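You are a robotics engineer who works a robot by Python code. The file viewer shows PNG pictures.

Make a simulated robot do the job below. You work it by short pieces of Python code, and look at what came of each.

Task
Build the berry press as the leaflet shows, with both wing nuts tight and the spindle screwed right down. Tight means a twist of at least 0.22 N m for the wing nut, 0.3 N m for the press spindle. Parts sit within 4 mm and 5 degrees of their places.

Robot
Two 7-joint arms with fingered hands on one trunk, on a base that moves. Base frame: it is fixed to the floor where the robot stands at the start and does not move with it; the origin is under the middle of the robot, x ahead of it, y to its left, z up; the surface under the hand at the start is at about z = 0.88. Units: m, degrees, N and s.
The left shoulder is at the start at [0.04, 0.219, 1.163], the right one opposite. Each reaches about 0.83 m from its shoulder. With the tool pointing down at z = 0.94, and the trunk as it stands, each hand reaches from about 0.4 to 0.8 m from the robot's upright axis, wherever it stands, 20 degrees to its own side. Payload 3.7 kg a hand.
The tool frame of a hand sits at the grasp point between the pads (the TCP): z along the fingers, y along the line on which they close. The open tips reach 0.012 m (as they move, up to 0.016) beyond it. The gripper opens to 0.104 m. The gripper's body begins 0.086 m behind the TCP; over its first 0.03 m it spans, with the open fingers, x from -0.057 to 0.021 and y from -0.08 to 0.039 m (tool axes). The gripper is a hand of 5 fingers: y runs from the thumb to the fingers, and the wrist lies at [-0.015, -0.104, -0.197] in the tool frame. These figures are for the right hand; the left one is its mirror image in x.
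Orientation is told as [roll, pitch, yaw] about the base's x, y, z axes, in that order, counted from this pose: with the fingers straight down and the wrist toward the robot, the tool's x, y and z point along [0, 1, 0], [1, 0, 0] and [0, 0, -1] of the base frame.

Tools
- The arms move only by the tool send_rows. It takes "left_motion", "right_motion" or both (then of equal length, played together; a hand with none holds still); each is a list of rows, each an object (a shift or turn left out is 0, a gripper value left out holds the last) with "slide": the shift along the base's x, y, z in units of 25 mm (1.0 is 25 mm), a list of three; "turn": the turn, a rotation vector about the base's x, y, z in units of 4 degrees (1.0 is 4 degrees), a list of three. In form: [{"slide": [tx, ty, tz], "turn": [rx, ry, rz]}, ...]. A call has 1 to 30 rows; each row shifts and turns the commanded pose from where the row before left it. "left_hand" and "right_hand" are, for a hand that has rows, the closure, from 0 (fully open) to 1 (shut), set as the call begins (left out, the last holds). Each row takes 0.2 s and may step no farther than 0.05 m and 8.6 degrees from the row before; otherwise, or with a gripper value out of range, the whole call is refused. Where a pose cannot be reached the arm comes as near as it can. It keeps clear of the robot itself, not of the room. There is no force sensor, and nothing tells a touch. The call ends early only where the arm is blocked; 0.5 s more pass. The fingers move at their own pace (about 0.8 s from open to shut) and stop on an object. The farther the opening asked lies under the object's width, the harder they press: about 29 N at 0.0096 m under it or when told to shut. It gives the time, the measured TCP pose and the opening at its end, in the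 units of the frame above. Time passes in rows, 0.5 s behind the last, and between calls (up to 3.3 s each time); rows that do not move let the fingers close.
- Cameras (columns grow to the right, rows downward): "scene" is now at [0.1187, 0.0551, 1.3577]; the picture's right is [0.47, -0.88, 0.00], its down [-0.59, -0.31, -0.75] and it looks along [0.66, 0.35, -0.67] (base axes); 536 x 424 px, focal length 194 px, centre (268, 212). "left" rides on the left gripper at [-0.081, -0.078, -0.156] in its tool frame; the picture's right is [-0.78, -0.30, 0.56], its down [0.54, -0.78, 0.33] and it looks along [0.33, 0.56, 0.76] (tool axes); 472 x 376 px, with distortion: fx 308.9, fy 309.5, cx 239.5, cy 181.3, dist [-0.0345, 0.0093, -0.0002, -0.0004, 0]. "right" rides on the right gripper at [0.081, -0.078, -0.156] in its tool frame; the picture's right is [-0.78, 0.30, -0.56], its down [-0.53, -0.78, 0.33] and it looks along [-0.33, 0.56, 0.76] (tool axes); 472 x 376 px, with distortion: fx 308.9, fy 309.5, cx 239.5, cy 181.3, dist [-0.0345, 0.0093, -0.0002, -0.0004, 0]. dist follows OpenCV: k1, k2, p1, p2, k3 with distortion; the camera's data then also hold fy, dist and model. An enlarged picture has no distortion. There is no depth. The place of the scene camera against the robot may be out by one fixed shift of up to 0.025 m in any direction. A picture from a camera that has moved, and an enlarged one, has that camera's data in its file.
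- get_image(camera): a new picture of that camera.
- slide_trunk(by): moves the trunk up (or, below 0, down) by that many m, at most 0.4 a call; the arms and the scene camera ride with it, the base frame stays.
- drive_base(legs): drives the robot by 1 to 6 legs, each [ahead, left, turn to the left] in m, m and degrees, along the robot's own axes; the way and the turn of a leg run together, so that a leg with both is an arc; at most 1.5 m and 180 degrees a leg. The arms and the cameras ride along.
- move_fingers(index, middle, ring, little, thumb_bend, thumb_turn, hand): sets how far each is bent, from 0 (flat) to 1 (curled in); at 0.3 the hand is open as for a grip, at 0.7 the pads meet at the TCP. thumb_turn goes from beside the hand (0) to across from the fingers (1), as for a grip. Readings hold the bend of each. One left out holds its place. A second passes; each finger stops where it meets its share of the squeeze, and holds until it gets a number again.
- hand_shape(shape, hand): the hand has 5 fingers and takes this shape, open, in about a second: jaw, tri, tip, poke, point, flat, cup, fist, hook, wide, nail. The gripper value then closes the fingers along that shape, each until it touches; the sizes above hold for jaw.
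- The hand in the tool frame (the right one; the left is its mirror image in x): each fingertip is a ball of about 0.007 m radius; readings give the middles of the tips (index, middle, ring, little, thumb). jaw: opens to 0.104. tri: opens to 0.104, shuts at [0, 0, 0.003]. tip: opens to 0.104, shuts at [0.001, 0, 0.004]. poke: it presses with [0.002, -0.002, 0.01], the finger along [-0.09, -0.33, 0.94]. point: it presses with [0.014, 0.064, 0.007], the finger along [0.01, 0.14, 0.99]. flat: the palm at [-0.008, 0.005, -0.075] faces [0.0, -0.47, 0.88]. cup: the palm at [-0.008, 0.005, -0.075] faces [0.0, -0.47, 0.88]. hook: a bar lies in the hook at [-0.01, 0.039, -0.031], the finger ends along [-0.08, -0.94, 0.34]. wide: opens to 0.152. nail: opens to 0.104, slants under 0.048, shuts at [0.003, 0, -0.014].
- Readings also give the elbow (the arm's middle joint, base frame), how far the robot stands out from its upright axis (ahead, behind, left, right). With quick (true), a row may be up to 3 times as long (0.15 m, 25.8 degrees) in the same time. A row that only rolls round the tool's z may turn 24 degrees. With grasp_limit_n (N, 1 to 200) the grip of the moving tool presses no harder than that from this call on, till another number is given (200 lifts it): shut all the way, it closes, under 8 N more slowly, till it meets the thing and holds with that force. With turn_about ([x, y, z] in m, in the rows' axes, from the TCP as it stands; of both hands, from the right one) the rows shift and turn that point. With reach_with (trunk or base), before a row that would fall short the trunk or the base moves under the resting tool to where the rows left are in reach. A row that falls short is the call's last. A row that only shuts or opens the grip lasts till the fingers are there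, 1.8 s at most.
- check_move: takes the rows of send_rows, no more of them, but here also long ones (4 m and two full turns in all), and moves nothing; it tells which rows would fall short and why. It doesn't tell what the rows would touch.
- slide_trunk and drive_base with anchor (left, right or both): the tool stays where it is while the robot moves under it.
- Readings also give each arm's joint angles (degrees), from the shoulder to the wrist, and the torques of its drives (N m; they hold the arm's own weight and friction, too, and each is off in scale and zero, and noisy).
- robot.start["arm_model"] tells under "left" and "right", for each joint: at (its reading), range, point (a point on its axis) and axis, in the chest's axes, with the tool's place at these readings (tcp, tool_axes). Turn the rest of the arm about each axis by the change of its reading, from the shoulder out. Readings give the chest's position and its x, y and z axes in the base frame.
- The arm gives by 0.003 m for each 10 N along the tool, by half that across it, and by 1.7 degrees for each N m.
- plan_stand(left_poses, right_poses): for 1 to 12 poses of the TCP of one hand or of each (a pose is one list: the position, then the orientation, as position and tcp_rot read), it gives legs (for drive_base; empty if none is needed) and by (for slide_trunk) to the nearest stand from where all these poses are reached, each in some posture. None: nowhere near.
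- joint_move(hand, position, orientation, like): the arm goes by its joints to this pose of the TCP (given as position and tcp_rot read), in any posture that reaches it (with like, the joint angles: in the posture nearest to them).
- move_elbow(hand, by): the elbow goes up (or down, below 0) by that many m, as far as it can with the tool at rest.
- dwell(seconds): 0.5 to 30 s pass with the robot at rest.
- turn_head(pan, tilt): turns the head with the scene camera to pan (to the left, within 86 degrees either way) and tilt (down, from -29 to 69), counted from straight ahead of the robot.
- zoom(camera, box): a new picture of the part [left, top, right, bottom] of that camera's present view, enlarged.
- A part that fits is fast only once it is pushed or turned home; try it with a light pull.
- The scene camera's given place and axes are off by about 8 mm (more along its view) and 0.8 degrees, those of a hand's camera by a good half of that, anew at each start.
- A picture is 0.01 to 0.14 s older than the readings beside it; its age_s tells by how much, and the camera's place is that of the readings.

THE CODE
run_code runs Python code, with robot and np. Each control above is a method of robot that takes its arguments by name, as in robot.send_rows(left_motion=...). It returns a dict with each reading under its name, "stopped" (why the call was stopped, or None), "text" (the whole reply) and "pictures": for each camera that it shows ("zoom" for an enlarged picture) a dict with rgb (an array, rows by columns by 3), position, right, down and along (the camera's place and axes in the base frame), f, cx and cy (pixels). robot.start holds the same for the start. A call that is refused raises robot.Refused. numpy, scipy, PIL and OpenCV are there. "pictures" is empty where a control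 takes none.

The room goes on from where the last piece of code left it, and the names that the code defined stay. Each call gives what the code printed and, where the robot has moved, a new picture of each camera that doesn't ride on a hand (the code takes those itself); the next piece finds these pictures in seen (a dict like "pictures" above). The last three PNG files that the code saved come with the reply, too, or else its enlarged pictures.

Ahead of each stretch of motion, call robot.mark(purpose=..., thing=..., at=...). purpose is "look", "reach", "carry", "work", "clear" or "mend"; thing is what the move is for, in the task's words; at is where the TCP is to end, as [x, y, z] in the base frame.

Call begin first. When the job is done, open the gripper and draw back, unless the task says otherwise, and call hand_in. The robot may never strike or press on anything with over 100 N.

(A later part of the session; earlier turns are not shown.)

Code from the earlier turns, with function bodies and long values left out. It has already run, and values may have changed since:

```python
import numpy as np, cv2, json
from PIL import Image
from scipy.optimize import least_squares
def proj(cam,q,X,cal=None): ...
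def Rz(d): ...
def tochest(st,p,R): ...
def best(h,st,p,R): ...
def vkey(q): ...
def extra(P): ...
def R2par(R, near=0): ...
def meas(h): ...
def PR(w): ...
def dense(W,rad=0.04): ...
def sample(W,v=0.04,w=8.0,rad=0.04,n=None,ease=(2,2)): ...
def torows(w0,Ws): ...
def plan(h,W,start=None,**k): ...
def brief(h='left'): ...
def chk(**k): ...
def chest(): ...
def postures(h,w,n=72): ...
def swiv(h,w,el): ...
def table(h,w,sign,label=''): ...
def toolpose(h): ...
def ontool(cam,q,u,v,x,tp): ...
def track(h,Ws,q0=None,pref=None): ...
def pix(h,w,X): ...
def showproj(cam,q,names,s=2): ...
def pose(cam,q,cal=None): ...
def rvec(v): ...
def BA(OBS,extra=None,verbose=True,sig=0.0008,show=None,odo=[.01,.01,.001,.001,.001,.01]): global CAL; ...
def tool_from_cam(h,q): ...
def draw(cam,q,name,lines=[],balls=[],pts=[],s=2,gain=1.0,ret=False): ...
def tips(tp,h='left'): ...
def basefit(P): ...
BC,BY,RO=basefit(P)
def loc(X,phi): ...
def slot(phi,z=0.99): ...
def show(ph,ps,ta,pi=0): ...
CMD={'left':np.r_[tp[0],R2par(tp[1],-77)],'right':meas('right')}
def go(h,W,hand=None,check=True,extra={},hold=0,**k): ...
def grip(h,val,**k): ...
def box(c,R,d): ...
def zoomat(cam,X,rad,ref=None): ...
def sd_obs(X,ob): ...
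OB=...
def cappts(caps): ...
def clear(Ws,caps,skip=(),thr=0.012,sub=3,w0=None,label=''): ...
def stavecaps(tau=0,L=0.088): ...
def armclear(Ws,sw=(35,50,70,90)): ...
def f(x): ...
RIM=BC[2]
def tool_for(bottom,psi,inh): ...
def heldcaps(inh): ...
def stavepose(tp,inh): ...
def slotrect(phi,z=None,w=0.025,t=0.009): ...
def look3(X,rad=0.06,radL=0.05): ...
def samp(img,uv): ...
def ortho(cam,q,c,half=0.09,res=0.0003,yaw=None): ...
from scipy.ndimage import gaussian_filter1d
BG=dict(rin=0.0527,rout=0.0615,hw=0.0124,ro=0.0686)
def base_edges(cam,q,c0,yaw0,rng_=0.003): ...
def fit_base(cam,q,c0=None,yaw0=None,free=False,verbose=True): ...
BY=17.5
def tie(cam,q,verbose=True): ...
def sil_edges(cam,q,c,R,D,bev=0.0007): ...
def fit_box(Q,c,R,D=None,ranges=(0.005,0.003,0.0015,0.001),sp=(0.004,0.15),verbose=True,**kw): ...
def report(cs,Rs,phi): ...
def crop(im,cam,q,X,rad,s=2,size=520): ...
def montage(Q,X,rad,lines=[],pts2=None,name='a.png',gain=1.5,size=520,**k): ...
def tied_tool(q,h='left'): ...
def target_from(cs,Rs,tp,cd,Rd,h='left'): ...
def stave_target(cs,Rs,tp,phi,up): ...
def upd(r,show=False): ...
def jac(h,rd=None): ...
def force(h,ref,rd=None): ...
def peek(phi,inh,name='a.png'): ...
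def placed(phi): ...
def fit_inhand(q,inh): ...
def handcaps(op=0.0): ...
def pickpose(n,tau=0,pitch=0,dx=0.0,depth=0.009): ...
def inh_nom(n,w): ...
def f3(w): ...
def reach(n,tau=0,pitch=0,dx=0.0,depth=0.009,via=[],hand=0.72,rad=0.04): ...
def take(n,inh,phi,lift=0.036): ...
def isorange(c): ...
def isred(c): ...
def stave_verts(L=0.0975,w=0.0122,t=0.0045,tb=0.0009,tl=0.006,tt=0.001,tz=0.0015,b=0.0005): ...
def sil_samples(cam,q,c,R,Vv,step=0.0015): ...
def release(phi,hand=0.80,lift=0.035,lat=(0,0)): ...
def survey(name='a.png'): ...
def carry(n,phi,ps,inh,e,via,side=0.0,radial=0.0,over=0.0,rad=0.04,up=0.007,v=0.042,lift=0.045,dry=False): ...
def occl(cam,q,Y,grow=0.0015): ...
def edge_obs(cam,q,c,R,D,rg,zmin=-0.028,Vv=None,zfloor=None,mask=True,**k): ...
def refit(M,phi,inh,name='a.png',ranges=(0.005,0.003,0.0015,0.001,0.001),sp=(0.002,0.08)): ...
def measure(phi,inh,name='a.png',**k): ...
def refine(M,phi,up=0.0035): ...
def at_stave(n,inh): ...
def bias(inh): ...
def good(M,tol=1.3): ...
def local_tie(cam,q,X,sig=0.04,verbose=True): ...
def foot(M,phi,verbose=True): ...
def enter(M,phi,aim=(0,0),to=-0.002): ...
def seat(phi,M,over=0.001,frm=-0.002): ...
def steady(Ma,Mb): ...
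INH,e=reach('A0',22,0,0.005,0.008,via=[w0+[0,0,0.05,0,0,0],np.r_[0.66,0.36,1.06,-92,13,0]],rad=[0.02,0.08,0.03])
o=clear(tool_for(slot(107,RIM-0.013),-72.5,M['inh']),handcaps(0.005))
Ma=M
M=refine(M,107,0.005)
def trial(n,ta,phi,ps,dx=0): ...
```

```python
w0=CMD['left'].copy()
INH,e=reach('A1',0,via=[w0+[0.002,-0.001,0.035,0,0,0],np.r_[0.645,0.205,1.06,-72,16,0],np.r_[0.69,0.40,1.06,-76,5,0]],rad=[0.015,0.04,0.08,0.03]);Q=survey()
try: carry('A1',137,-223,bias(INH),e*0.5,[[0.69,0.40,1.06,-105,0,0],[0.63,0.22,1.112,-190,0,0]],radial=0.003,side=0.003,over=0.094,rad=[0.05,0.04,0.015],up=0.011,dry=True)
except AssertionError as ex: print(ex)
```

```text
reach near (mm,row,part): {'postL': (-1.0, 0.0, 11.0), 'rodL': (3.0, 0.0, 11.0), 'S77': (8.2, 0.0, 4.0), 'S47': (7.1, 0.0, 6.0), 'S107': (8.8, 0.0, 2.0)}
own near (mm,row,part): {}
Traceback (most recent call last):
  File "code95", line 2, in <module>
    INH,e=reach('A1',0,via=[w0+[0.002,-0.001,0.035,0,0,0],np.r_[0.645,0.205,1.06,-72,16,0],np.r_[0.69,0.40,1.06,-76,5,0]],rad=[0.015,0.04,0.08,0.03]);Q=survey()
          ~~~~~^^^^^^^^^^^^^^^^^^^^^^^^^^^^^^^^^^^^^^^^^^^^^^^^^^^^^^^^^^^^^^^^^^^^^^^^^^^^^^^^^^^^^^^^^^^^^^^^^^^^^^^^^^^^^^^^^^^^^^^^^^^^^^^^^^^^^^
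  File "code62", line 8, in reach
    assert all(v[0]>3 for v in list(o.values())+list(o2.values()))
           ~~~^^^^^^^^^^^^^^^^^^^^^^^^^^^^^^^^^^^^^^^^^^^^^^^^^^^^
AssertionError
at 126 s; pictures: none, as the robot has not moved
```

```python
W=[w0+[0.002,-0.001,0.03,0,0,0],np.r_[0.625,0.185,1.05,-71,19,0]]
rows,Ws=plan('left',W,start=w0,v=0.025,rad=0.015);clear(Ws,handcaps(0.006),w0=w0)
go('left',W,v=0.025,rad=0.015,ease=(1,0))
INH,e=reach('A1',0,via=[np.r_[0.665,0.24,1.06,-72,14,0],np.r_[0.69,0.40,1.06,-76,5,0]],rad=[0.04,0.08,0.03]);Q=survey()
try: carry('A1',137,-223,bias(INH),e*0.5,[[0.69,0.40,1.06,-105,0,0],[0.63,0.22,1.112,-190,0,0]],radial=0.003,side=0.003,over=0.094,rad=[0.05,0.04,0.015],up=0.011,dry=True)
except AssertionError as ex: print(ex)
```

```text
near (mm,row,part): {'postL': (2.4, 0.0, 11.0), 'rodL': (6.4, 0.0, 11.0), 'S77': (7.1, 1.7, 2.0), 'S47': (7.1, 0.0, 6.0), 'S107': (2.8, 0.0, 2.0)}
left 4 rows t 126.9 at [  0.624    0.1852   1.049  -71.3     18.6     -0.    ] err mm/deg [-1.   0.2 -1.  -0.3 -0.4 -0. ] open 0.0173 
   q [-21.0, 88.9, 27.8, 104.7, 120.8, -68.5, -20.3] el [0.4558, 0.5135, 1.1983] tq [5.92, 11.02, 6.83, 0.39, 0.54, 0.56, 0.08]
reach near (mm,row,part): {}
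own near (mm,row,part): {}
left 12 rows t 129.6 at [  0.7063   0.5119   0.9756 -76.9     -0.2      0.    ] err mm/deg [-1.   0.5 -1.3  0.1 -0.2  0. ] open 0.028 
   q [-19.3, 72.0, 50.6, 55.0, 95.7, -101.5, -83.9] el [0.4173, 0.5215, 1.1196] tq [3.29, 16.25, 4.61, 3.24, 0.81, 0.18, 0.1]
 fit {'l2': (32, 0.02), 'l3': (12, 0.0)} mad 0.08
 stave top minus wanted (u,v,z) mm [-0.5  0.1  1.7]
 base scene [-0.1   0.36] 17.64 n 24 mad 0.15 sd [0.22 0.22] 
 base right [-0.18 -0.9 ] 17.43 n 19 mad 0.13 sd [0.23 0.32] 
hand near (mm,row,part): {}
stave near (mm,row,part): {}
26
at 130 s; pictures: scene, b.png, a.png
```

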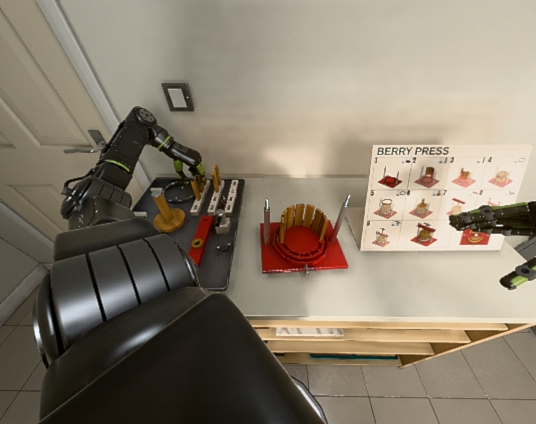

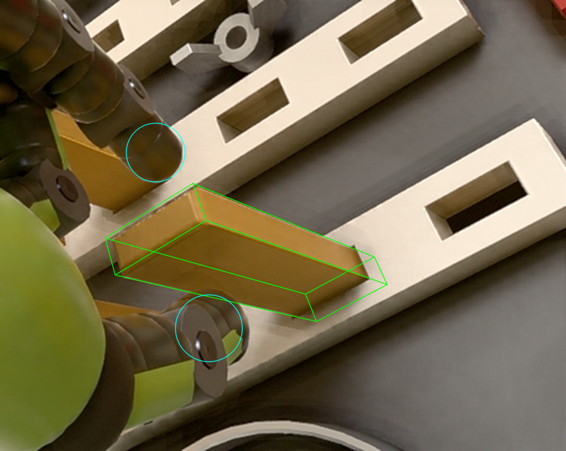

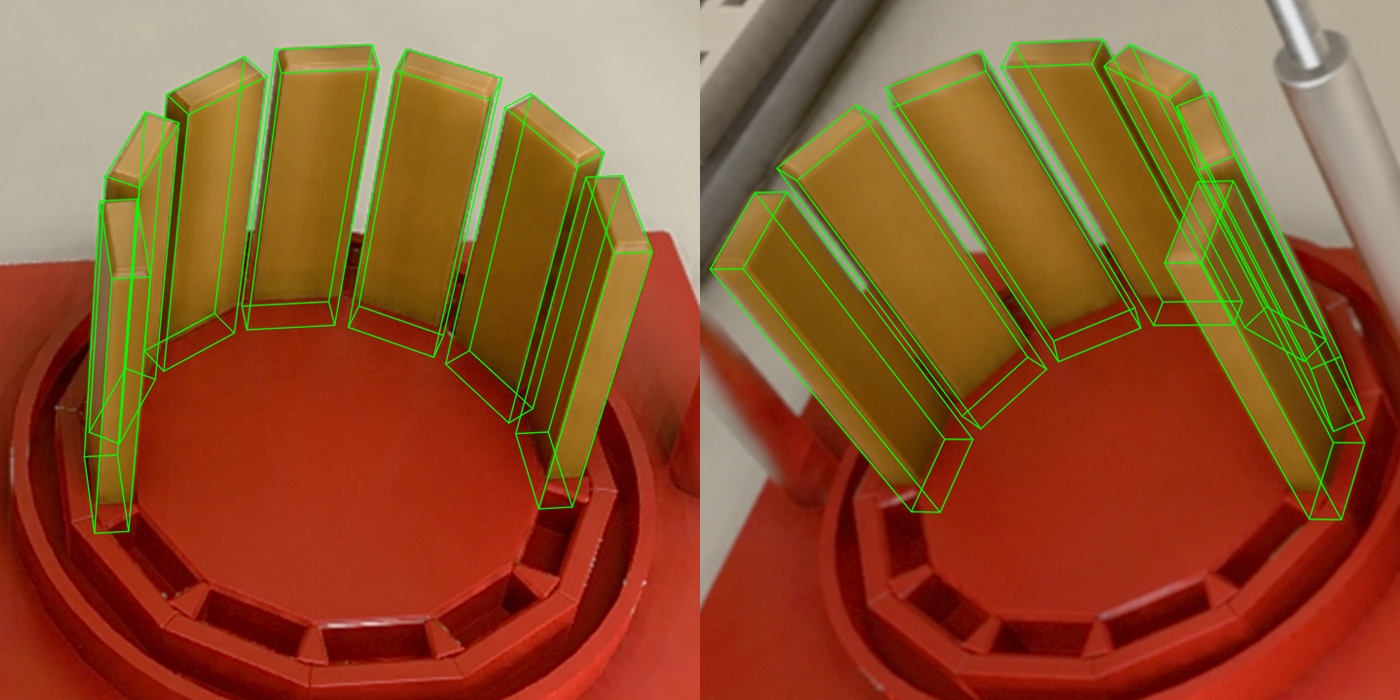

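```python
M=carry('A1',137,-223,bias(INH),e*0.5,[[0.69,0.40,1.06,-105,0,0],[0.63,0.22,1.112,-190,0,0]],radial=0.002,side=0.003,over=0.094,rad=[0.05,0.04,0.015],up=0.011)
```

```text
hand near (mm,row,part): {}
stave near (mm,row,part): {'S107': (7.7, 19.7, 0.0)}
t 131.3 open 0.0051 tips [[-0.0007, 0.007, 0.0042], [0.0091, -0.0027, -0.051], [0.025, -0.0069, -0.0596], [0.0362, -0.0083, -0.0652], [-0.0004, -0.0116, 0.0033]] err [-0.9  0.3 -1.2  0.1 -0.2  0. ]
26 rows t 137.0 err [-2.2 -0.7  0.4 -0.1 -0.7  0.3] [-53.5, 132.8, 41.9, 105.8, 131.9, -97.3, -146.5] [0.5416, 0.3384, 1.3294] [-0.0007, 0.007, 0.0042] [-0.0012, -0.0119, 0.002]
no tie left
no tie left
 base scene [-0.29  0.27] 17.65 n 21 mad 0.21 sd [0.23 0.23] 
 base right [-1.4   0.57] 17.49 n 19 mad 0.15 sd [0.24 0.31] 
 fit {'l0': (12, -0.21), 'l2': (61, -0.08), 'l3': (6, 0.69), 'l4': (3, -0.08), 'r1': (3, 0.58), 'r2': (32, -0.48), 's0': (14, 0.22), 's1': (3, -0.11), 's2': (91, 0.0)} mad 0.11
 bottom off (radial,tangent,up) mm [-1.16  5.02 14.68]  lean deg (radial,tangent) [ 3.25 -0.2 ] yaw 2.07
 in hand [-2.4 -6.6 36.8] [ 4.7 -0.3 -1. ] top z 1.0289
at 137 s; pictures: scene, a.png
```

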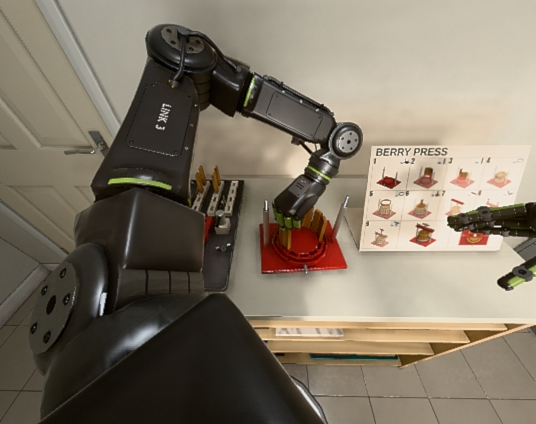

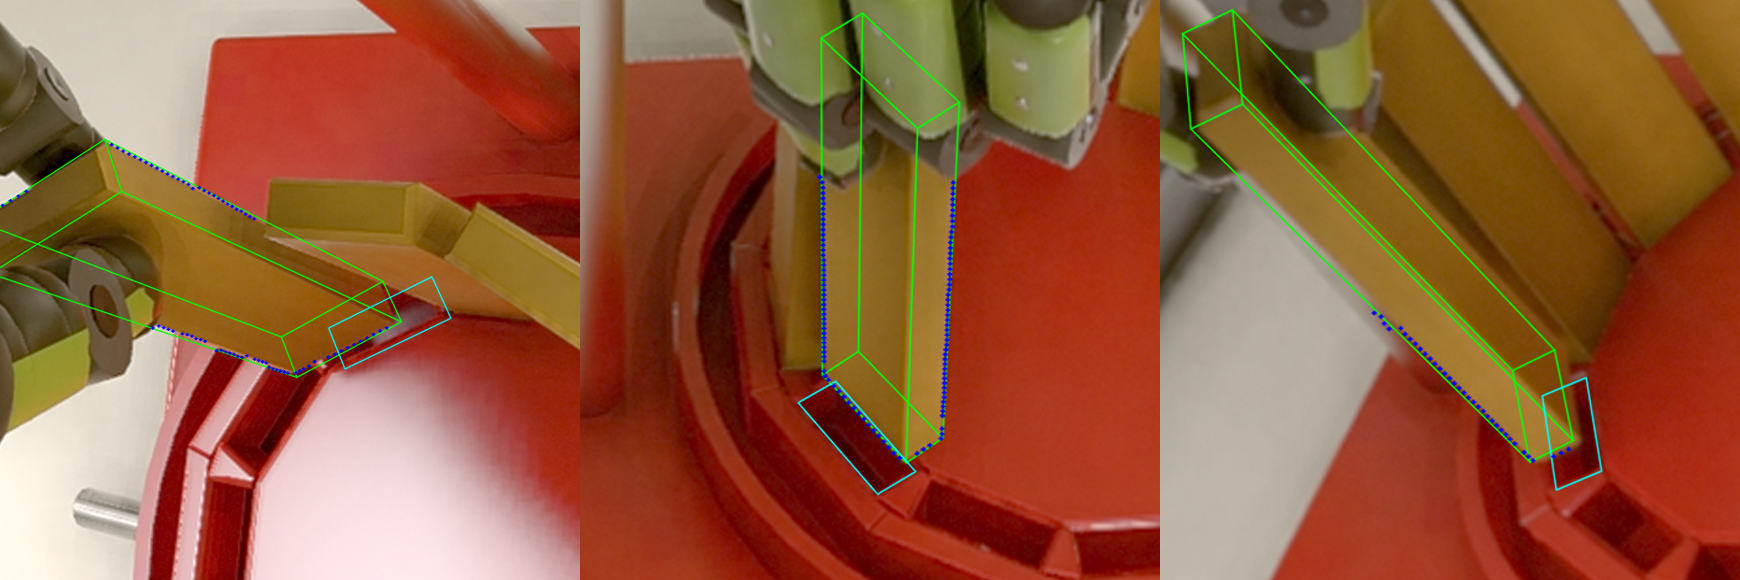

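```python
def isbase(c): return isred(c)|((c[...,0]-c[...,1]>22)&(c[...,2]>c[...,1]-3))
def base_edges(cam,q,c0,yaw0,rng_=0.003):
    img=q['rgb'].astype(float);out=[];d=np.arange(-rng_-0.001,rng_+0.00101,0.0001);pc,Rc=pose(cam,q)
    for k in range(12):
        R=Rz(yaw0+30*k);e=R[:,0];t=R[:,1];rm=(BG['rin']+BG['rout'])/2
        for kind,p,n,tt,hl in (('rin',e*BG['rin'],-e,t,.009),('rout',e*BG['rout'],e,t,.009),('hw',e*rm+t*BG['hw'],t,e,.0025),('hw',e*rm-t*BG['hw'],-t,e,.0025),('ro',e*BG['ro'],-e,t,.013)):
            if kind!='ro' and any(f'S{(17+30*k)%360-o}' in OB for o in (0,360)): continue
            s=np.linspace(-hl,hl,13);X=(c0+p)[None,None]+s[:,None,None]*tt+d[None,:,None]*n
            if ((c0+p-pc)@Rc[:,2])<0.05: continue
            C=samp(img,proj(cam,q,X.reshape(-1,3))).reshape(13,len(d),3)
            fin=np.isfinite(C).all((1,2));C=np.nan_to_num(C)
            ok=fin&(isbase(C).mean(1)>0.85)
            if ok.sum()<5: continue
            glare=isred(C[ok]).mean()<0.8
            pr=np.median(C[ok,:,0]-(0 if glare else 1)*C[ok,:,1],0);g=gaussian_filter1d(pr,3,order=1)[10:-10]
            j=np.argmax(g)
            if j==0 or j==len(g)-1: continue
            con=g[j]*7.5/max(pr.max(),1)
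            if con<0.12: continue
            out.append((kind,p,n,d[10+j],con,k))
    return out
M=measure(137,M['inh'])
```

```text
base left [-2.83 -0.39] 18.7 n 13 mad 0.15 sd [0.19 0.24] 
 base scene [-0.18  0.18] 17.51 n 21 mad 0.18 sd [0.22 0.21] 
 base right [-1.41  0.46] 17.47 n 20 mad 0.15 sd [0.23 0.3 ] 
 fit {'l0': (14, 0.14), 'l2': (56, 0.04), 'l3': (5, 0.81), 'l4': (3, 0.55), 'r0': (14, 0.13), 'r1': (3, -0.54), 'r2': (70, 0.28), 's0': (14, 0.1), 's1': (3, -0.44), 's2': (89, 0.28)} mad 0.24
 bottom off (radial,tangent,up) mm [-1.94  4.34 12.51]  lean deg (radial,tangent) [ 3.09 -0.74] yaw 0.16
 in hand [-1.4 -5.7 39. ] [4.5 0.1 0.9] top z 1.0267
at 137 s; pictures: a.png
```

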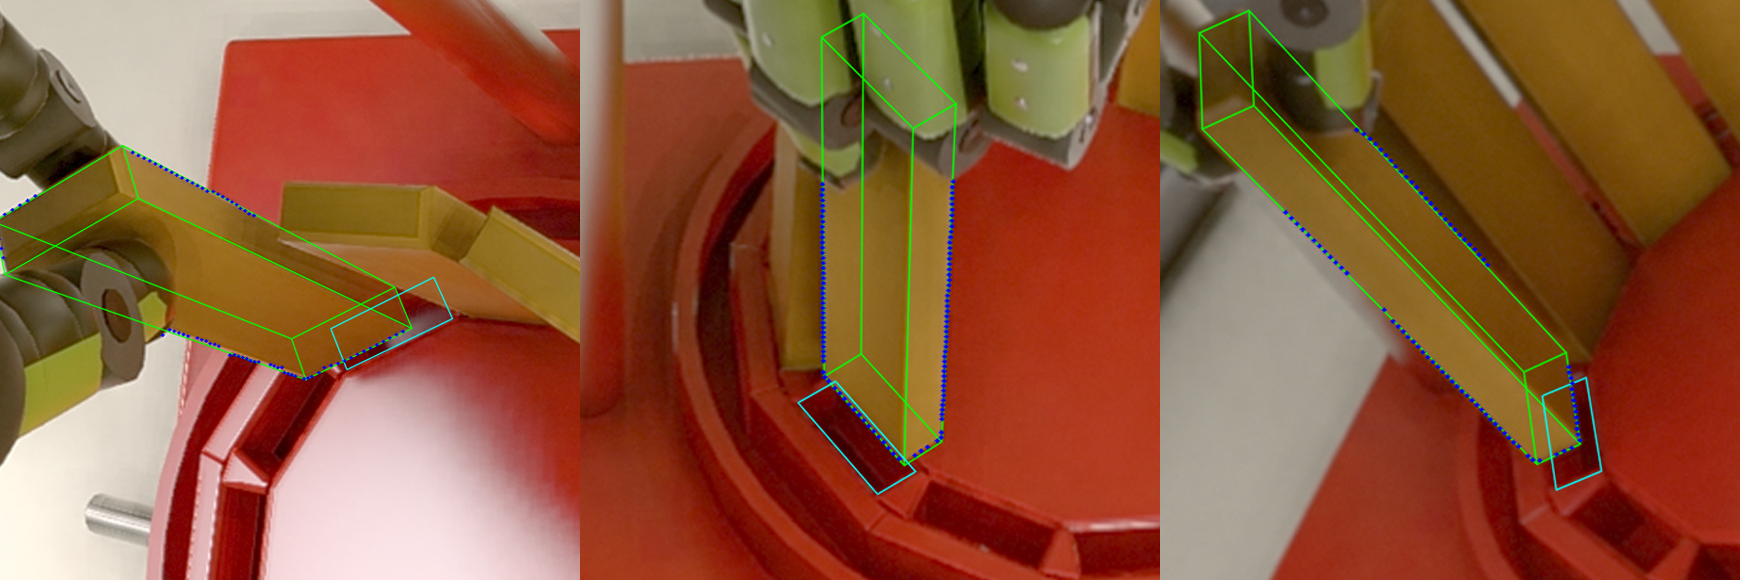

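```python
def fit_base(cam,q,c0=None,yaw0=None,free=False,verbose=True):
    c=np.array(BC if c0 is None else c0,float);yaw=BY if yaw0 is None else yaw0
    if cam=='left' and c0 is None: c[:2]+=[-0.0015,-0.0005]
    for rg in (0.0035,0.0018):
        E=base_edges(cam,q,c,yaw,rg)
        if len(E)<5: return None
        A=np.array([[n[0],n[1],np.cross(p,n)[2]] for k,p,n,*_ in E]);b=np.array([e[3] for e in E]);w=np.minimum(1,np.array([e[4] for e in E])/0.35)
        s=least_squares(lambda x:np.r_[w*(A@x-b)/0.0003,x[:2]/0.01,np.tile((x[2]+np.radians(yaw-BY))/(0.02 if free else 0.004),6)],np.zeros(3),loss='soft_l1',x_scale=[1e-3,1e-3,1e-2])
        c[:2]+=s.x[:2];yaw+=np.degrees(s.x[2])
    r=b-A@s.x;sd=np.sqrt(np.diag(np.linalg.inv(s.jac.T@s.jac)))
    if verbose: print(' base',cam,np.round((c-BC)[:2]*1000,2),round(yaw,2),'n',len(E),'mad %.2f'%(np.median(np.abs(r))*1000),'sd',np.round(sd[:2]*1000,2))
    return c,yaw
M=measure(137,M['inh'],ranges=(0.002,0.001,0.001))
Ma=M;M=refine(M,137,0.005);print('change',steady(Ma,M))
```

```text
base left [-3.07 -0.04] 17.47 n 16 mad 0.62 sd [0.2  0.29]
 base scene [-0.18  0.2 ] 17.51 n 21 mad 0.16 sd [0.21 0.17]
 base right [-1.44  0.49] 17.5 n 20 mad 0.18 sd [0.23 0.25]
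 fit {'l0': (14, 0.37), 'l2': (54, 0.08), 'l3': (6, 0.57), 'l4': (3, 0.53), 'r0': (14, -0.04), 'r1': (3, -0.57), 'r2': (82, 0.33), 's0': (14, 0.18), 's1': (3, -0.4), 's2': (90, 0.26)} mad 0.26
 bottom off (radial,tangent,up) mm [-2.13  4.19 12.35]  lean deg (radial,tangent) [ 3.17 -0.45] yaw -0.07
 in hand [-1.4 -5.4 39.1] [ 4.6 -0.2  1.1] top z 1.0266
[ 0.0044  0.0008 -0.0071  0.068   0.514   3.1571]
left 2 rows t 137.8 at [   0.5501    0.1575    1.0084 -221.4      -0.        4.1   ] err mm/deg [-1.  -2.2 -1.1 -0.1 -0.5 -0.2] open 0.0041 
   q [-55.9, 134.7, 41.5, 102.8, 132.6, -98.6, -147.7] el [0.5467, 0.327, 1.3211] tq [12.4, 3.82, 4.32, -0.79, 0.46, -0.58, 0.06]
 base left [-1.84  0.12] 17.49 n 16 mad 0.44 sd [0.23 0.29]
 base scene [-0.13  0.27] 17.5 n 20 mad 0.23 sd [0.23 0.17]
 base right [-1.48  0.65] 17.51 n 16 mad 0.16 sd [0.24 0.27]
 fit {'l0': (3, 0.83), 'l2': (49, -0.17), 'l3': (6, 0.08), 'l4': (3, -0.19), 'r0': (7, 0.11), 'r1': (3, -0.66), 'r2': (48, 0.07), 's0': (14, -0.04), 's1': (3, -0.35), 's2': (83, 0.08)} mad 0.15
 bottom off (radial,tangent,up) mm [-0.69  0.29  5.19]  lean deg (radial,tangent) [0.56 0.24] yaw 1.56
 in hand [-1.5 -5.4 37.8] [ 4.7 -0.2 -0.5] top z 1.0195
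change 1.6085722628950179
at 138 s; pictures: scene, a.png
```

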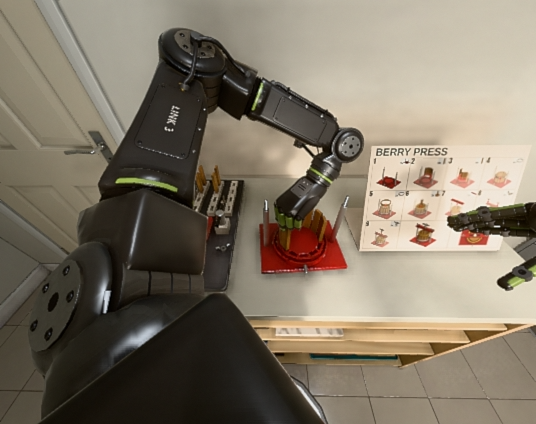

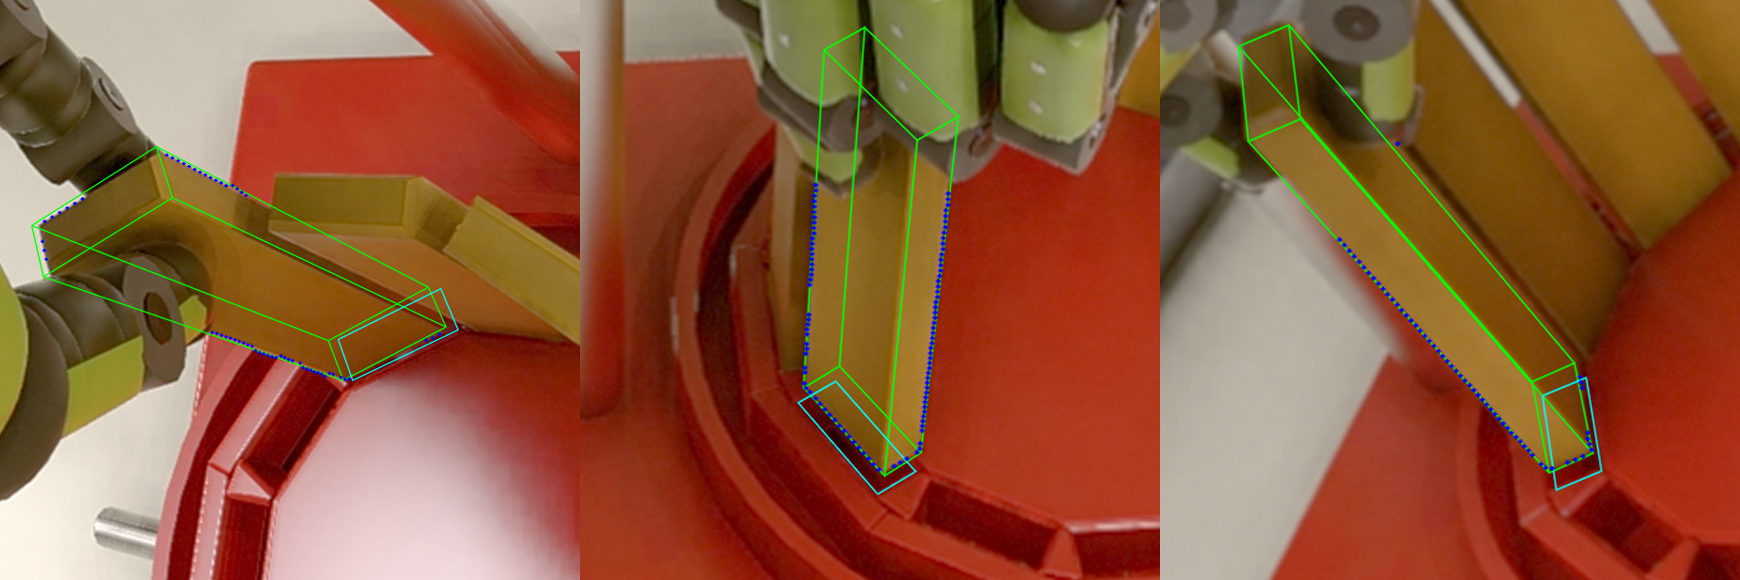

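```python
M['rep']=(M['rep'][0],M['rep'][1],0.7);Q=enter(M,137,aim=(0.0002,0))
```

```text
[-0.0005  0.0008 -0.0007  0.      0.      0.    ]
t 139.1 F [-0.1  0.  -0.9] err [-1.4 -1.7 -1.1 -0.1 -0.4 -0.3]
 bottom off (radial,tangent,up) mm [ 0.22 -0.44 -2.19]  lean deg (radial,tangent) [0.68 0.32] yaw 1.51
at 139 s; pictures: scene, a.png
```

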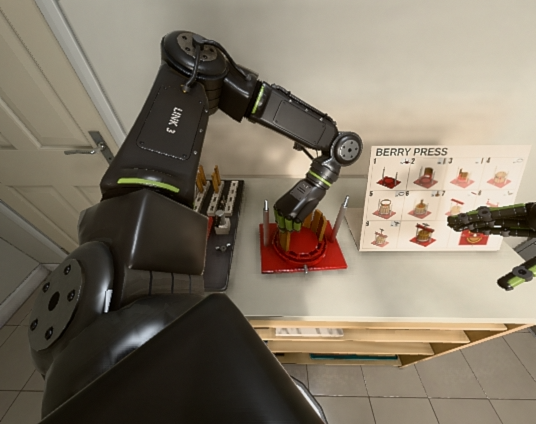

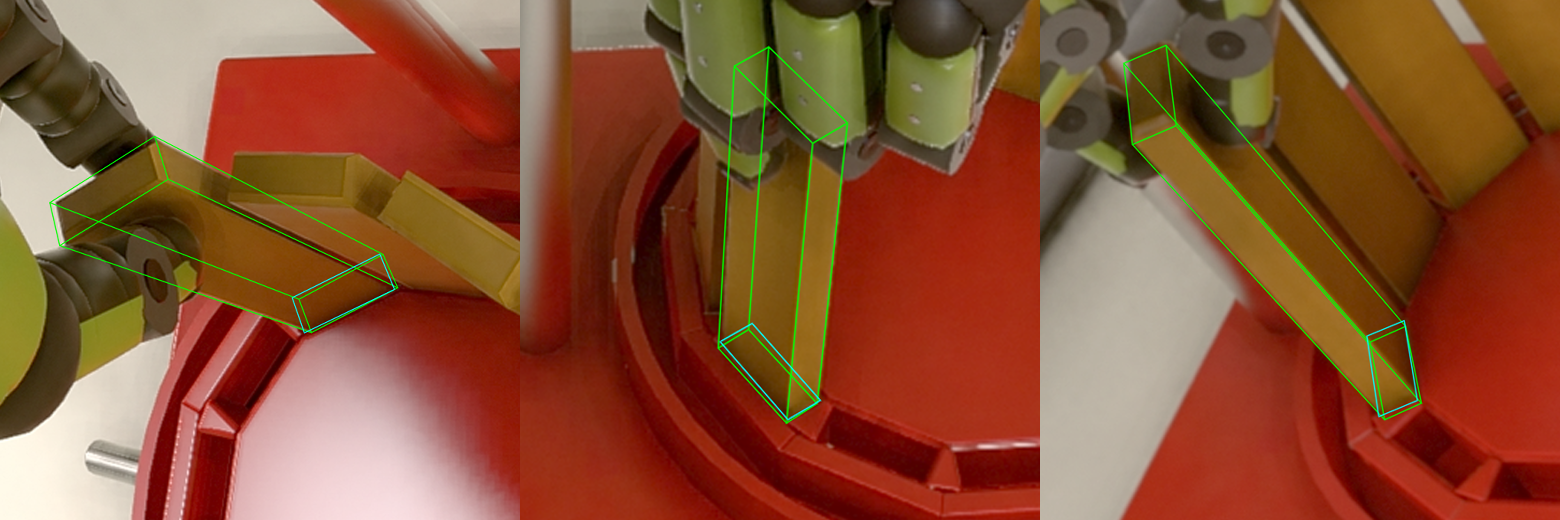

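```python
seat(137,M);release(137,0.78)
w0=CMD['left'].copy()
INH,e=reach('B2',0,via=[w0+[0,0,0.05,0,0,0],np.r_[0.64,0.20,1.09,-175,0,0],np.r_[0.73,0.38,1.07,-100,0,0]],rad=[0.025,0.05,0.08,0.03]);Q=survey()
try: carry('B2',167,-193,bias(INH),e*0.5,[[0.73,0.37,1.06,-103,0,0],[0.62,0.19,1.112,-175,0,0]],radial=0.002,side=0.003,over=0.094,rad=[0.05,0.04,0.015],up=0.011,dry=True)
except AssertionError as ex: print(ex)
```

```text
left 3 rows t 140.0 at [   0.5482    0.1595    0.9913 -221.407     0.0998    4.    ] err mm/deg [-2.4 -1.   1.2 -0.1 -0.4 -0.3] open 0.0041 
   q [-58.2, 134.9, 41.0, 102.9, 131.1, -96.2, -147.9] el [0.5477, 0.3249, 1.312] tq [10.96, 4.02, 4.45, -0.94, 0.49, -0.43, 0.0]
F [-0.4 -0.2 -0.7]
t 141.3 open 0.0246 tips [[0.0003, 0.0191, 0.0046], [0.0079, -0.0037, -0.0491], [0.0243, -0.0066, -0.0569], [0.0369, -0.0084, -0.0616], [0.0, -0.0192, 0.0025]] err [-1.3 -2.2  0.2 -0.1 -0.4 -0.3]
reach near (mm,row,part): {'S137': (7.0, 0.0, 12.0)}
own near (mm,row,part): {}
left 23 rows t 146.5 at [  0.7675   0.4643   0.9766 -77.401   -0.3     -0.2   ] err mm/deg [-0.2  0.4 -0.2 -0.4 -0.3 -0.2] open 0.0293 
   q [-43.8, 96.7, 22.8, 42.9, 146.7, -80.0, -95.3] el [0.4746, 0.4963, 1.2264] tq [6.01, 12.63, 4.27, -1.47, 0.81, 0.06, 0.1]
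 fit {'l2': (34, 0.02), 'l3': (15, 0.01)} mad 0.05
 stave top minus wanted (u,v,z) mm [-1.1 -0.9 -0.1]
 base scene [-0.17  0.24] 17.51 n 19 mad 0.15 sd [0.23 0.17]
 base right [-0.64 -1.44] 17.5 n 18 mad 0.15 sd [0.22 0.26]
hand near (mm,row,part): {}
stave near (mm,row,part): {'S137': (6.5, 16.7, 0.0)}
23
at 147 s; pictures: scene, b.png, a.png
```

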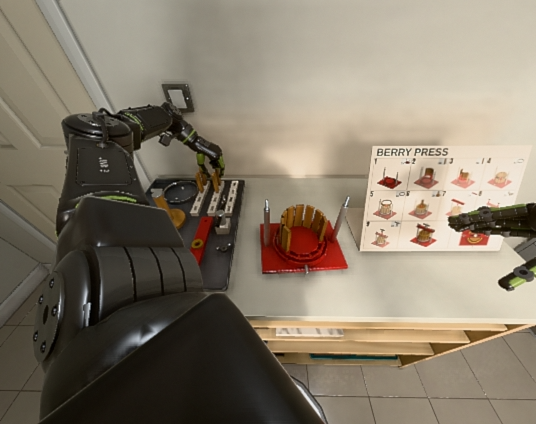

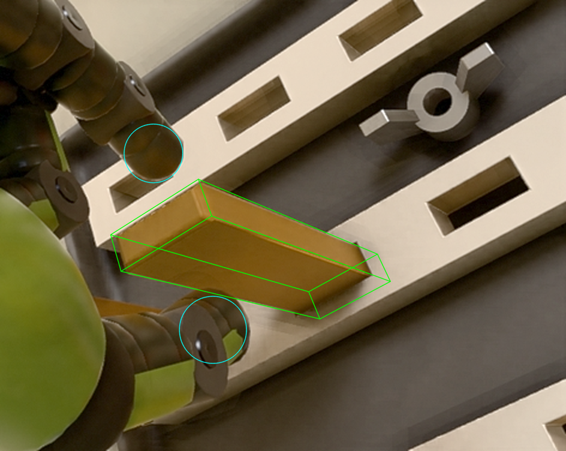

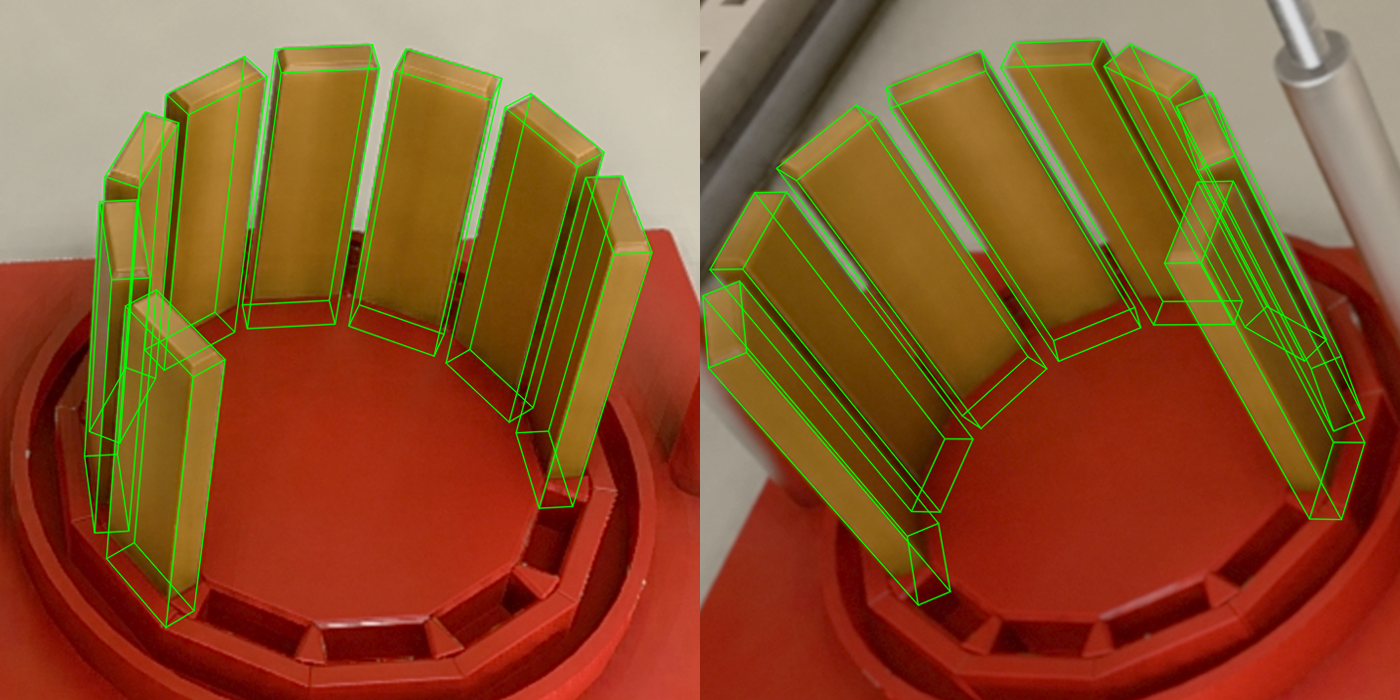

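```python
def bias(inh): return (inh[0]+[0,-0.0015,0],rvec([0.045,0,0.01])@inh[1])
PLOFF=np.array([-0.0005,0.0005,0.0003])
M=carry('B2',167,-193,bias(INH),e*0.5,[[0.73,0.37,1.06,-103,0,0],[0.62,0.19,1.114,-175,0,0]],radial=0.001,side=0.003,over=0.096,rad=[0.05,0.04,0.015],up=0.011)
Image.open('a.png').save('b.png')
```

```text
hand near (mm,row,part): {}
stave near (mm,row,part): {'S137': (6.2, 16.7, 0.0)}
t 149.0 open 0.0045 tips [[-0.0006, 0.0081, 0.0039], [0.0076, -0.003, -0.0571], [0.0253, -0.0058, -0.0634], [0.0368, -0.0059, -0.0694], [-0.0001, -0.0118, 0.0027]] err [-1.3  0.6 -1.5 -0.4 -0.3 -0.2]
23 rows t 154.8 err [-2.2 -1.4 -1.4  0.2 -0.6 -0.2] [-53.3, 131.2, 39.8, 102.2, 144.2, -87.8, -127.0] [0.5423, 0.3472, 1.3247] [-0.0006, 0.0081, 0.0039] [-0.0001, -0.0118, 0.0027]
 base left [-3.75  0.06] 17.47 n 16 mad 0.45 sd [0.25 0.19]
 base scene [0.02 0.16] 17.51 n 18 mad 0.15 sd [0.26 0.18]
 base right [-0.71 -1.58] 17.49 n 13 mad 0.15 sd [0.28 0.26]
 fit {'l0': (13, 0.5), 'l2': (58, 0.28), 'l3': (5, -0.08), 'l4': (5, 0.19), 'r0': (15, 0.63), 'r1': (3, -0.36), 'r2': (74, -0.12), 's0': (14, -0.26), 's1': (5, 0.39), 's2': (98, -0.02)} mad 0.20
 bottom off (radial,tangent,up) mm [ 1.64  3.06 10.89]  lean deg (radial,tangent) [ 0.31 -0.49] yaw -0.76
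 in hand [-2.4 -3.1 38.2] [ 2.9 -0.2  1.4] top z 1.0253
at 155 s; pictures: scene, a.png, b.png
```

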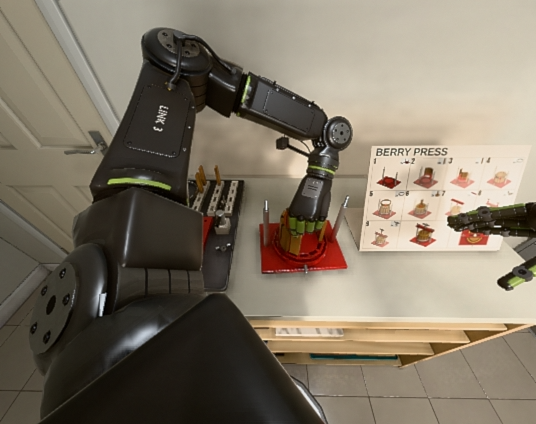

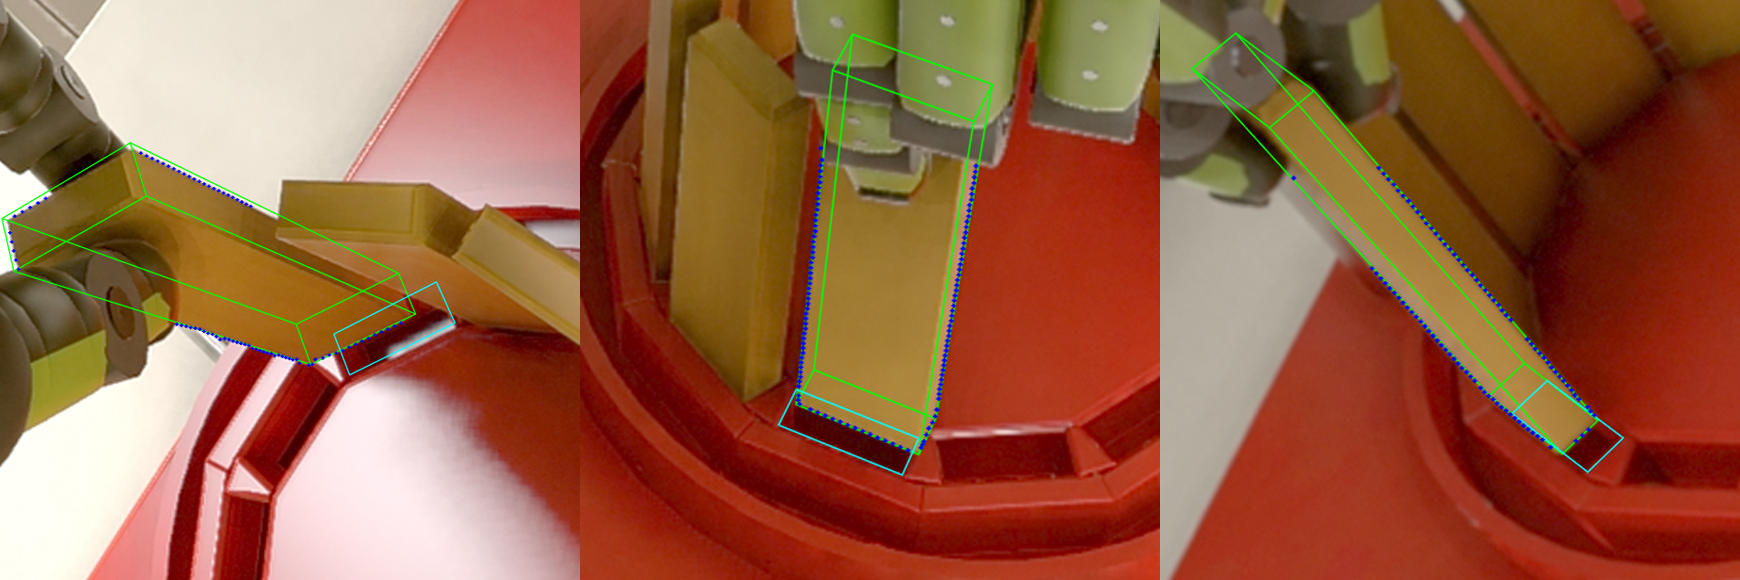

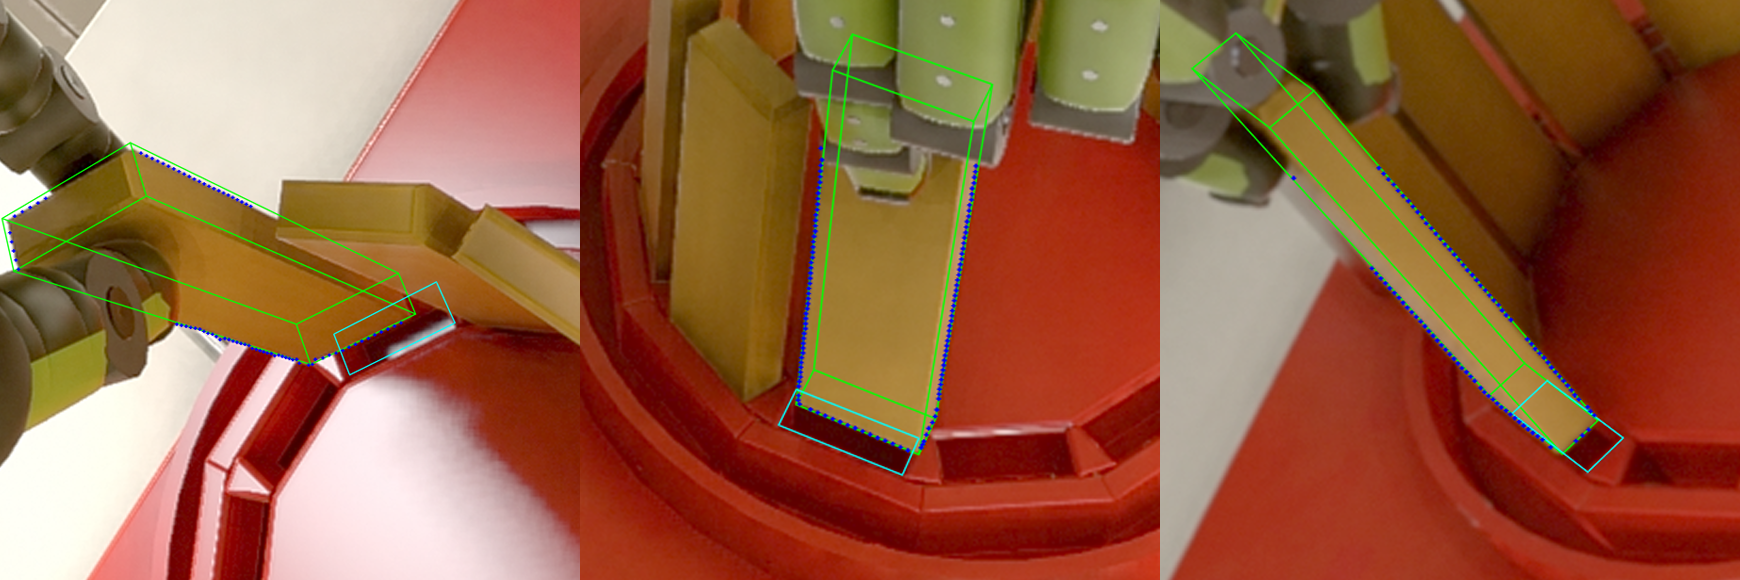

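```python
Ma=M;M=refine(M,167,0.005);print('change',steady(Ma,M))
if good(M,1.8): Image.open('a.png').save('b.png');M['rep']=(M['rep'][0],M['rep'][1]*0.6,M['rep'][2]*0.6);Q=enter(M,167)
```

```text
[ 0.0026  0.0018 -0.0059  0.7554  0.4889  0.3005]
left 2 rows t 155.5 at [   0.5382    0.1291    1.0103 -191.1902   -0.1998    2.8   ] err mm/deg [-0.5 -1.5 -0.6 -0.  -0.7 -0.1] open 0.0045 
   q [-54.3, 131.4, 39.5, 101.2, 144.0, -87.7, -127.3] el [0.5447, 0.3454, 1.3209] tq [12.04, 3.79, 4.94, -1.04, 0.62, -0.34, -0.04]
 base left [-2.76  0.28] 17.47 n 15 mad 0.46 sd [0.33 0.26]
 base scene [0.   0.23] 17.51 n 15 mad 0.17 sd [0.26 0.2 ]
 base right [-0.75 -1.49] 17.5 n 13 mad 0.12 sd [0.3  0.29]
 fit {'l0': (12, 0.46), 'l2': (50, 0.27), 'l3': (5, 0.19), 'l4': (3, 0.41), 'r0': (14, 0.73), 'r1': (3, -0.46), 'r2': (88, -0.09), 's0': (14, -0.12), 's1': (5, 0.45), 's2': (100, -0.01)} mad 0.14
 bottom off (radial,tangent,up) mm [-0.8   0.61  5.19]  lean deg (radial,tangent) [ 0.06 -0.09] yaw -0.04
 in hand [-2.1 -2.9 39.1] [ 2.8 -0.1  1.3] top z 1.0196
change 0.15652469036902192
[-0.0006  0.0008 -0.0007  0.      0.      0.    ]
t 156.6 F [-0.2 -0.1 -0.2] err [-1.6 -1.6 -1.2 -0.  -0.7 -0.1]
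 bottom off (radial,tangent,up) mm [ 0.76  0.62 -2.45]  lean deg (radial,tangent) [ 0.03 -0.02] yaw -0.22
at 157 s; pictures: scene, b.png, a.png
```

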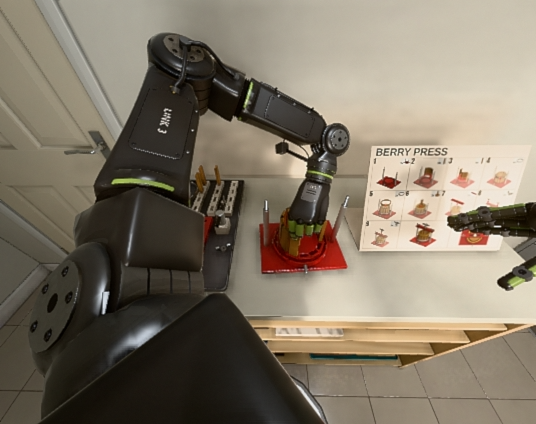

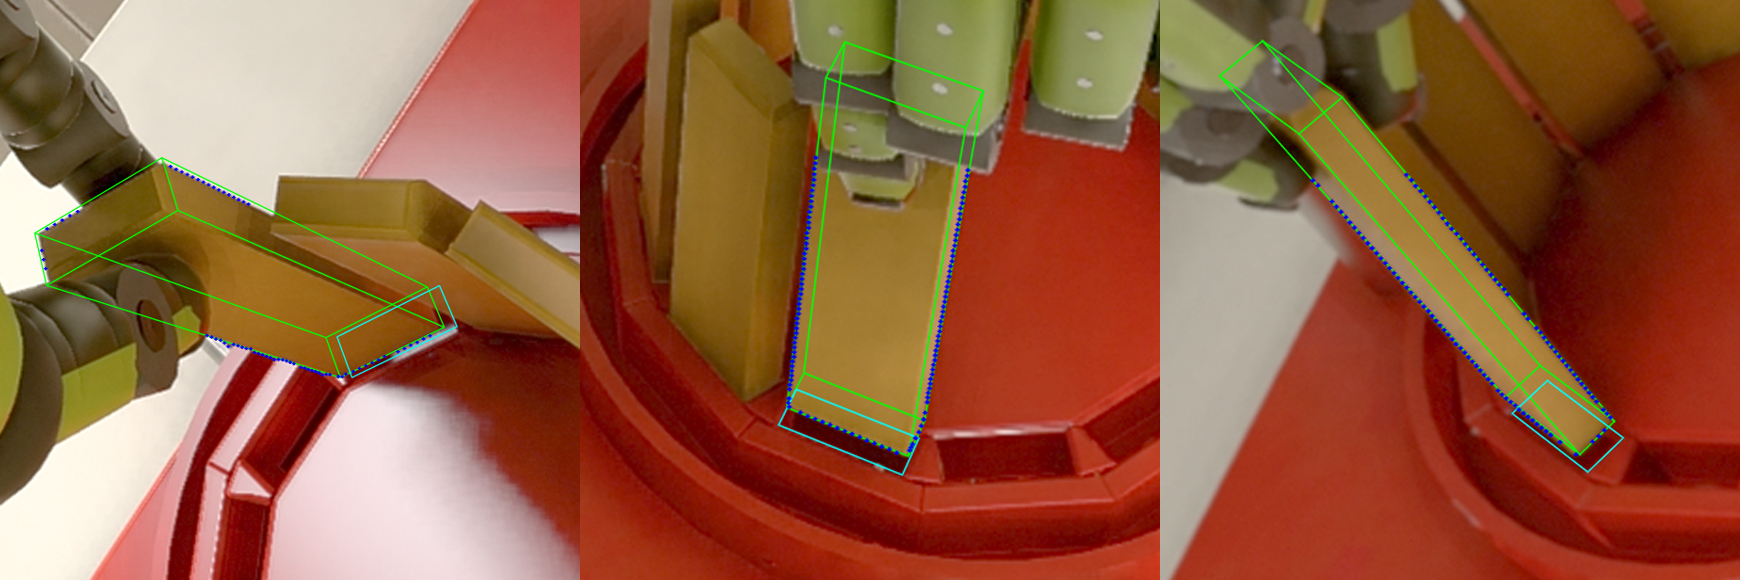

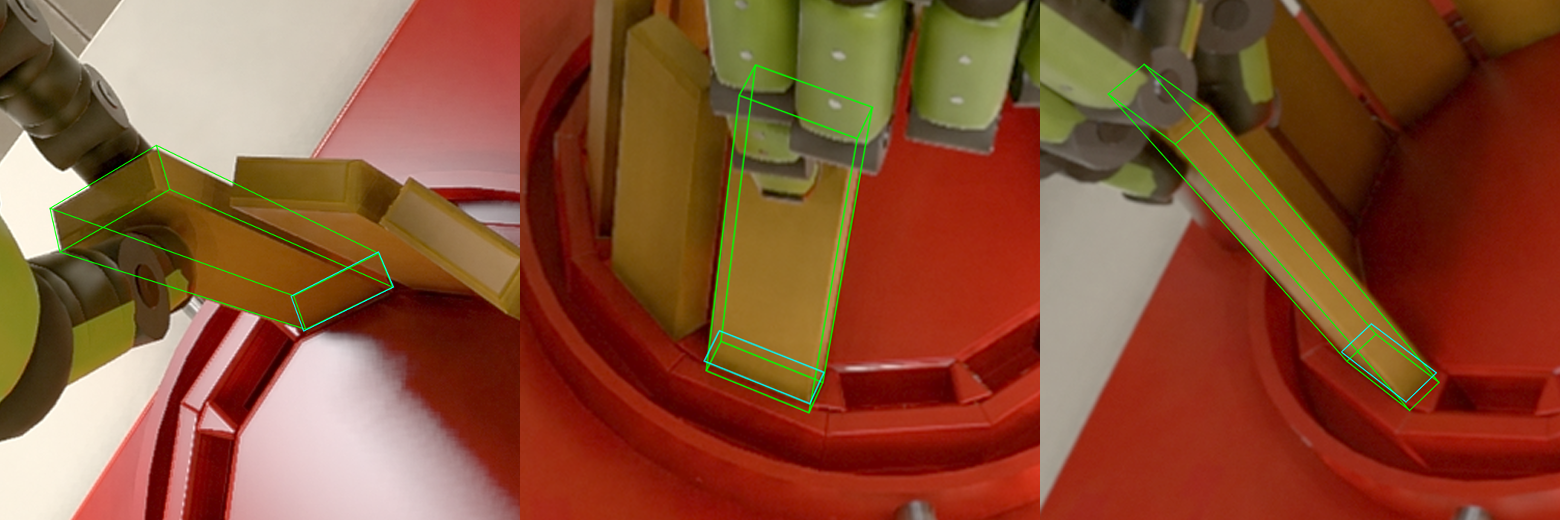

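```python
import inspect
print(CMD, meas('left'))
```

```text
{'left': array([   0.538 ,    0.1313,    1.0038, -191.1719,    0.5018,    2.8787]), 'right': array([  0.476 ,  -0.1508,   1.1228,   7.2532, -46.189 ,  -1.5891])} [   0.5364    0.1297    1.0026 -191.1902   -0.1998    2.8   ]
at 157 s; pictures: none, as the robot has not moved
```

```python
seat(167,M);release(167,0.78)
w0=CMD['left'].copy()
INH,e=reach('B3',-14,via=[w0+[0,0,0.05,0,0,0],np.r_[0.64,0.19,1.09,-160,-4,0],np.r_[0.75,0.38,1.07,-100,-10,0]],rad=[0.025,0.05,0.08,0.03]);Q=survey('b.png')
```

```text
left 3 rows t 157.5 at [   0.5373    0.1304    0.9912 -191.1906   -0.1998    2.7   ] err mm/deg [-0.7 -0.9 -0.4 -0.  -0.7 -0.2] open 0.0045 
   q [-56.7, 131.6, 39.2, 101.3, 142.8, -85.3, -128.1] el [0.549, 0.3425, 1.3116] tq [11.29, 4.51, 4.99, -1.18, 0.58, -0.32, 0.05]
F [ 0.1  0.3 -0.4]
t 158.8 open 0.0245 tips [[0.0001, 0.0187, 0.0048], [0.0093, -0.0035, -0.0498], [0.0248, -0.0066, -0.0579], [0.037, -0.0074, -0.0641], [-0.0001, -0.0192, 0.0023]] err [-0.8 -0.9 -0.5 -0.  -0.7 -0.2]
reach near (mm,row,part): {'S167': (8.9, 0.0, 12.0)}
own near (mm,row,part): {}
left 19 rows t 163.7 at [  0.812    0.473    0.9761 -77.2    -14.7     -0.    ] err mm/deg [-1.6 -1.4 -0.8 -0.2 -0.7 -0. ] open 0.0298 
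   q [-41.1, 95.3, 22.6, 44.9, 145.6, -68.2, -102.8] el [0.4697, 0.5015, 1.2209] tq [6.32, 12.86, 4.63, -1.33, 0.68, 0.27, 0.06]
 fit {'l2': (64, 0.01), 'l3': (15, -0.02), 'l4': (3, 0.06)} mad 0.02
 stave top minus wanted (u,v,z) mm [ 0.4  0.9 -1.2]
 base scene [-0.18  0.3 ] 17.51 n 13 mad 0.21 sd [0.3 0.2]
 base right [-0.76 -1.47] 17.5 n 15 mad 0.23 sd [0.27 0.29]
at 164 s; pictures: scene, b.png
```

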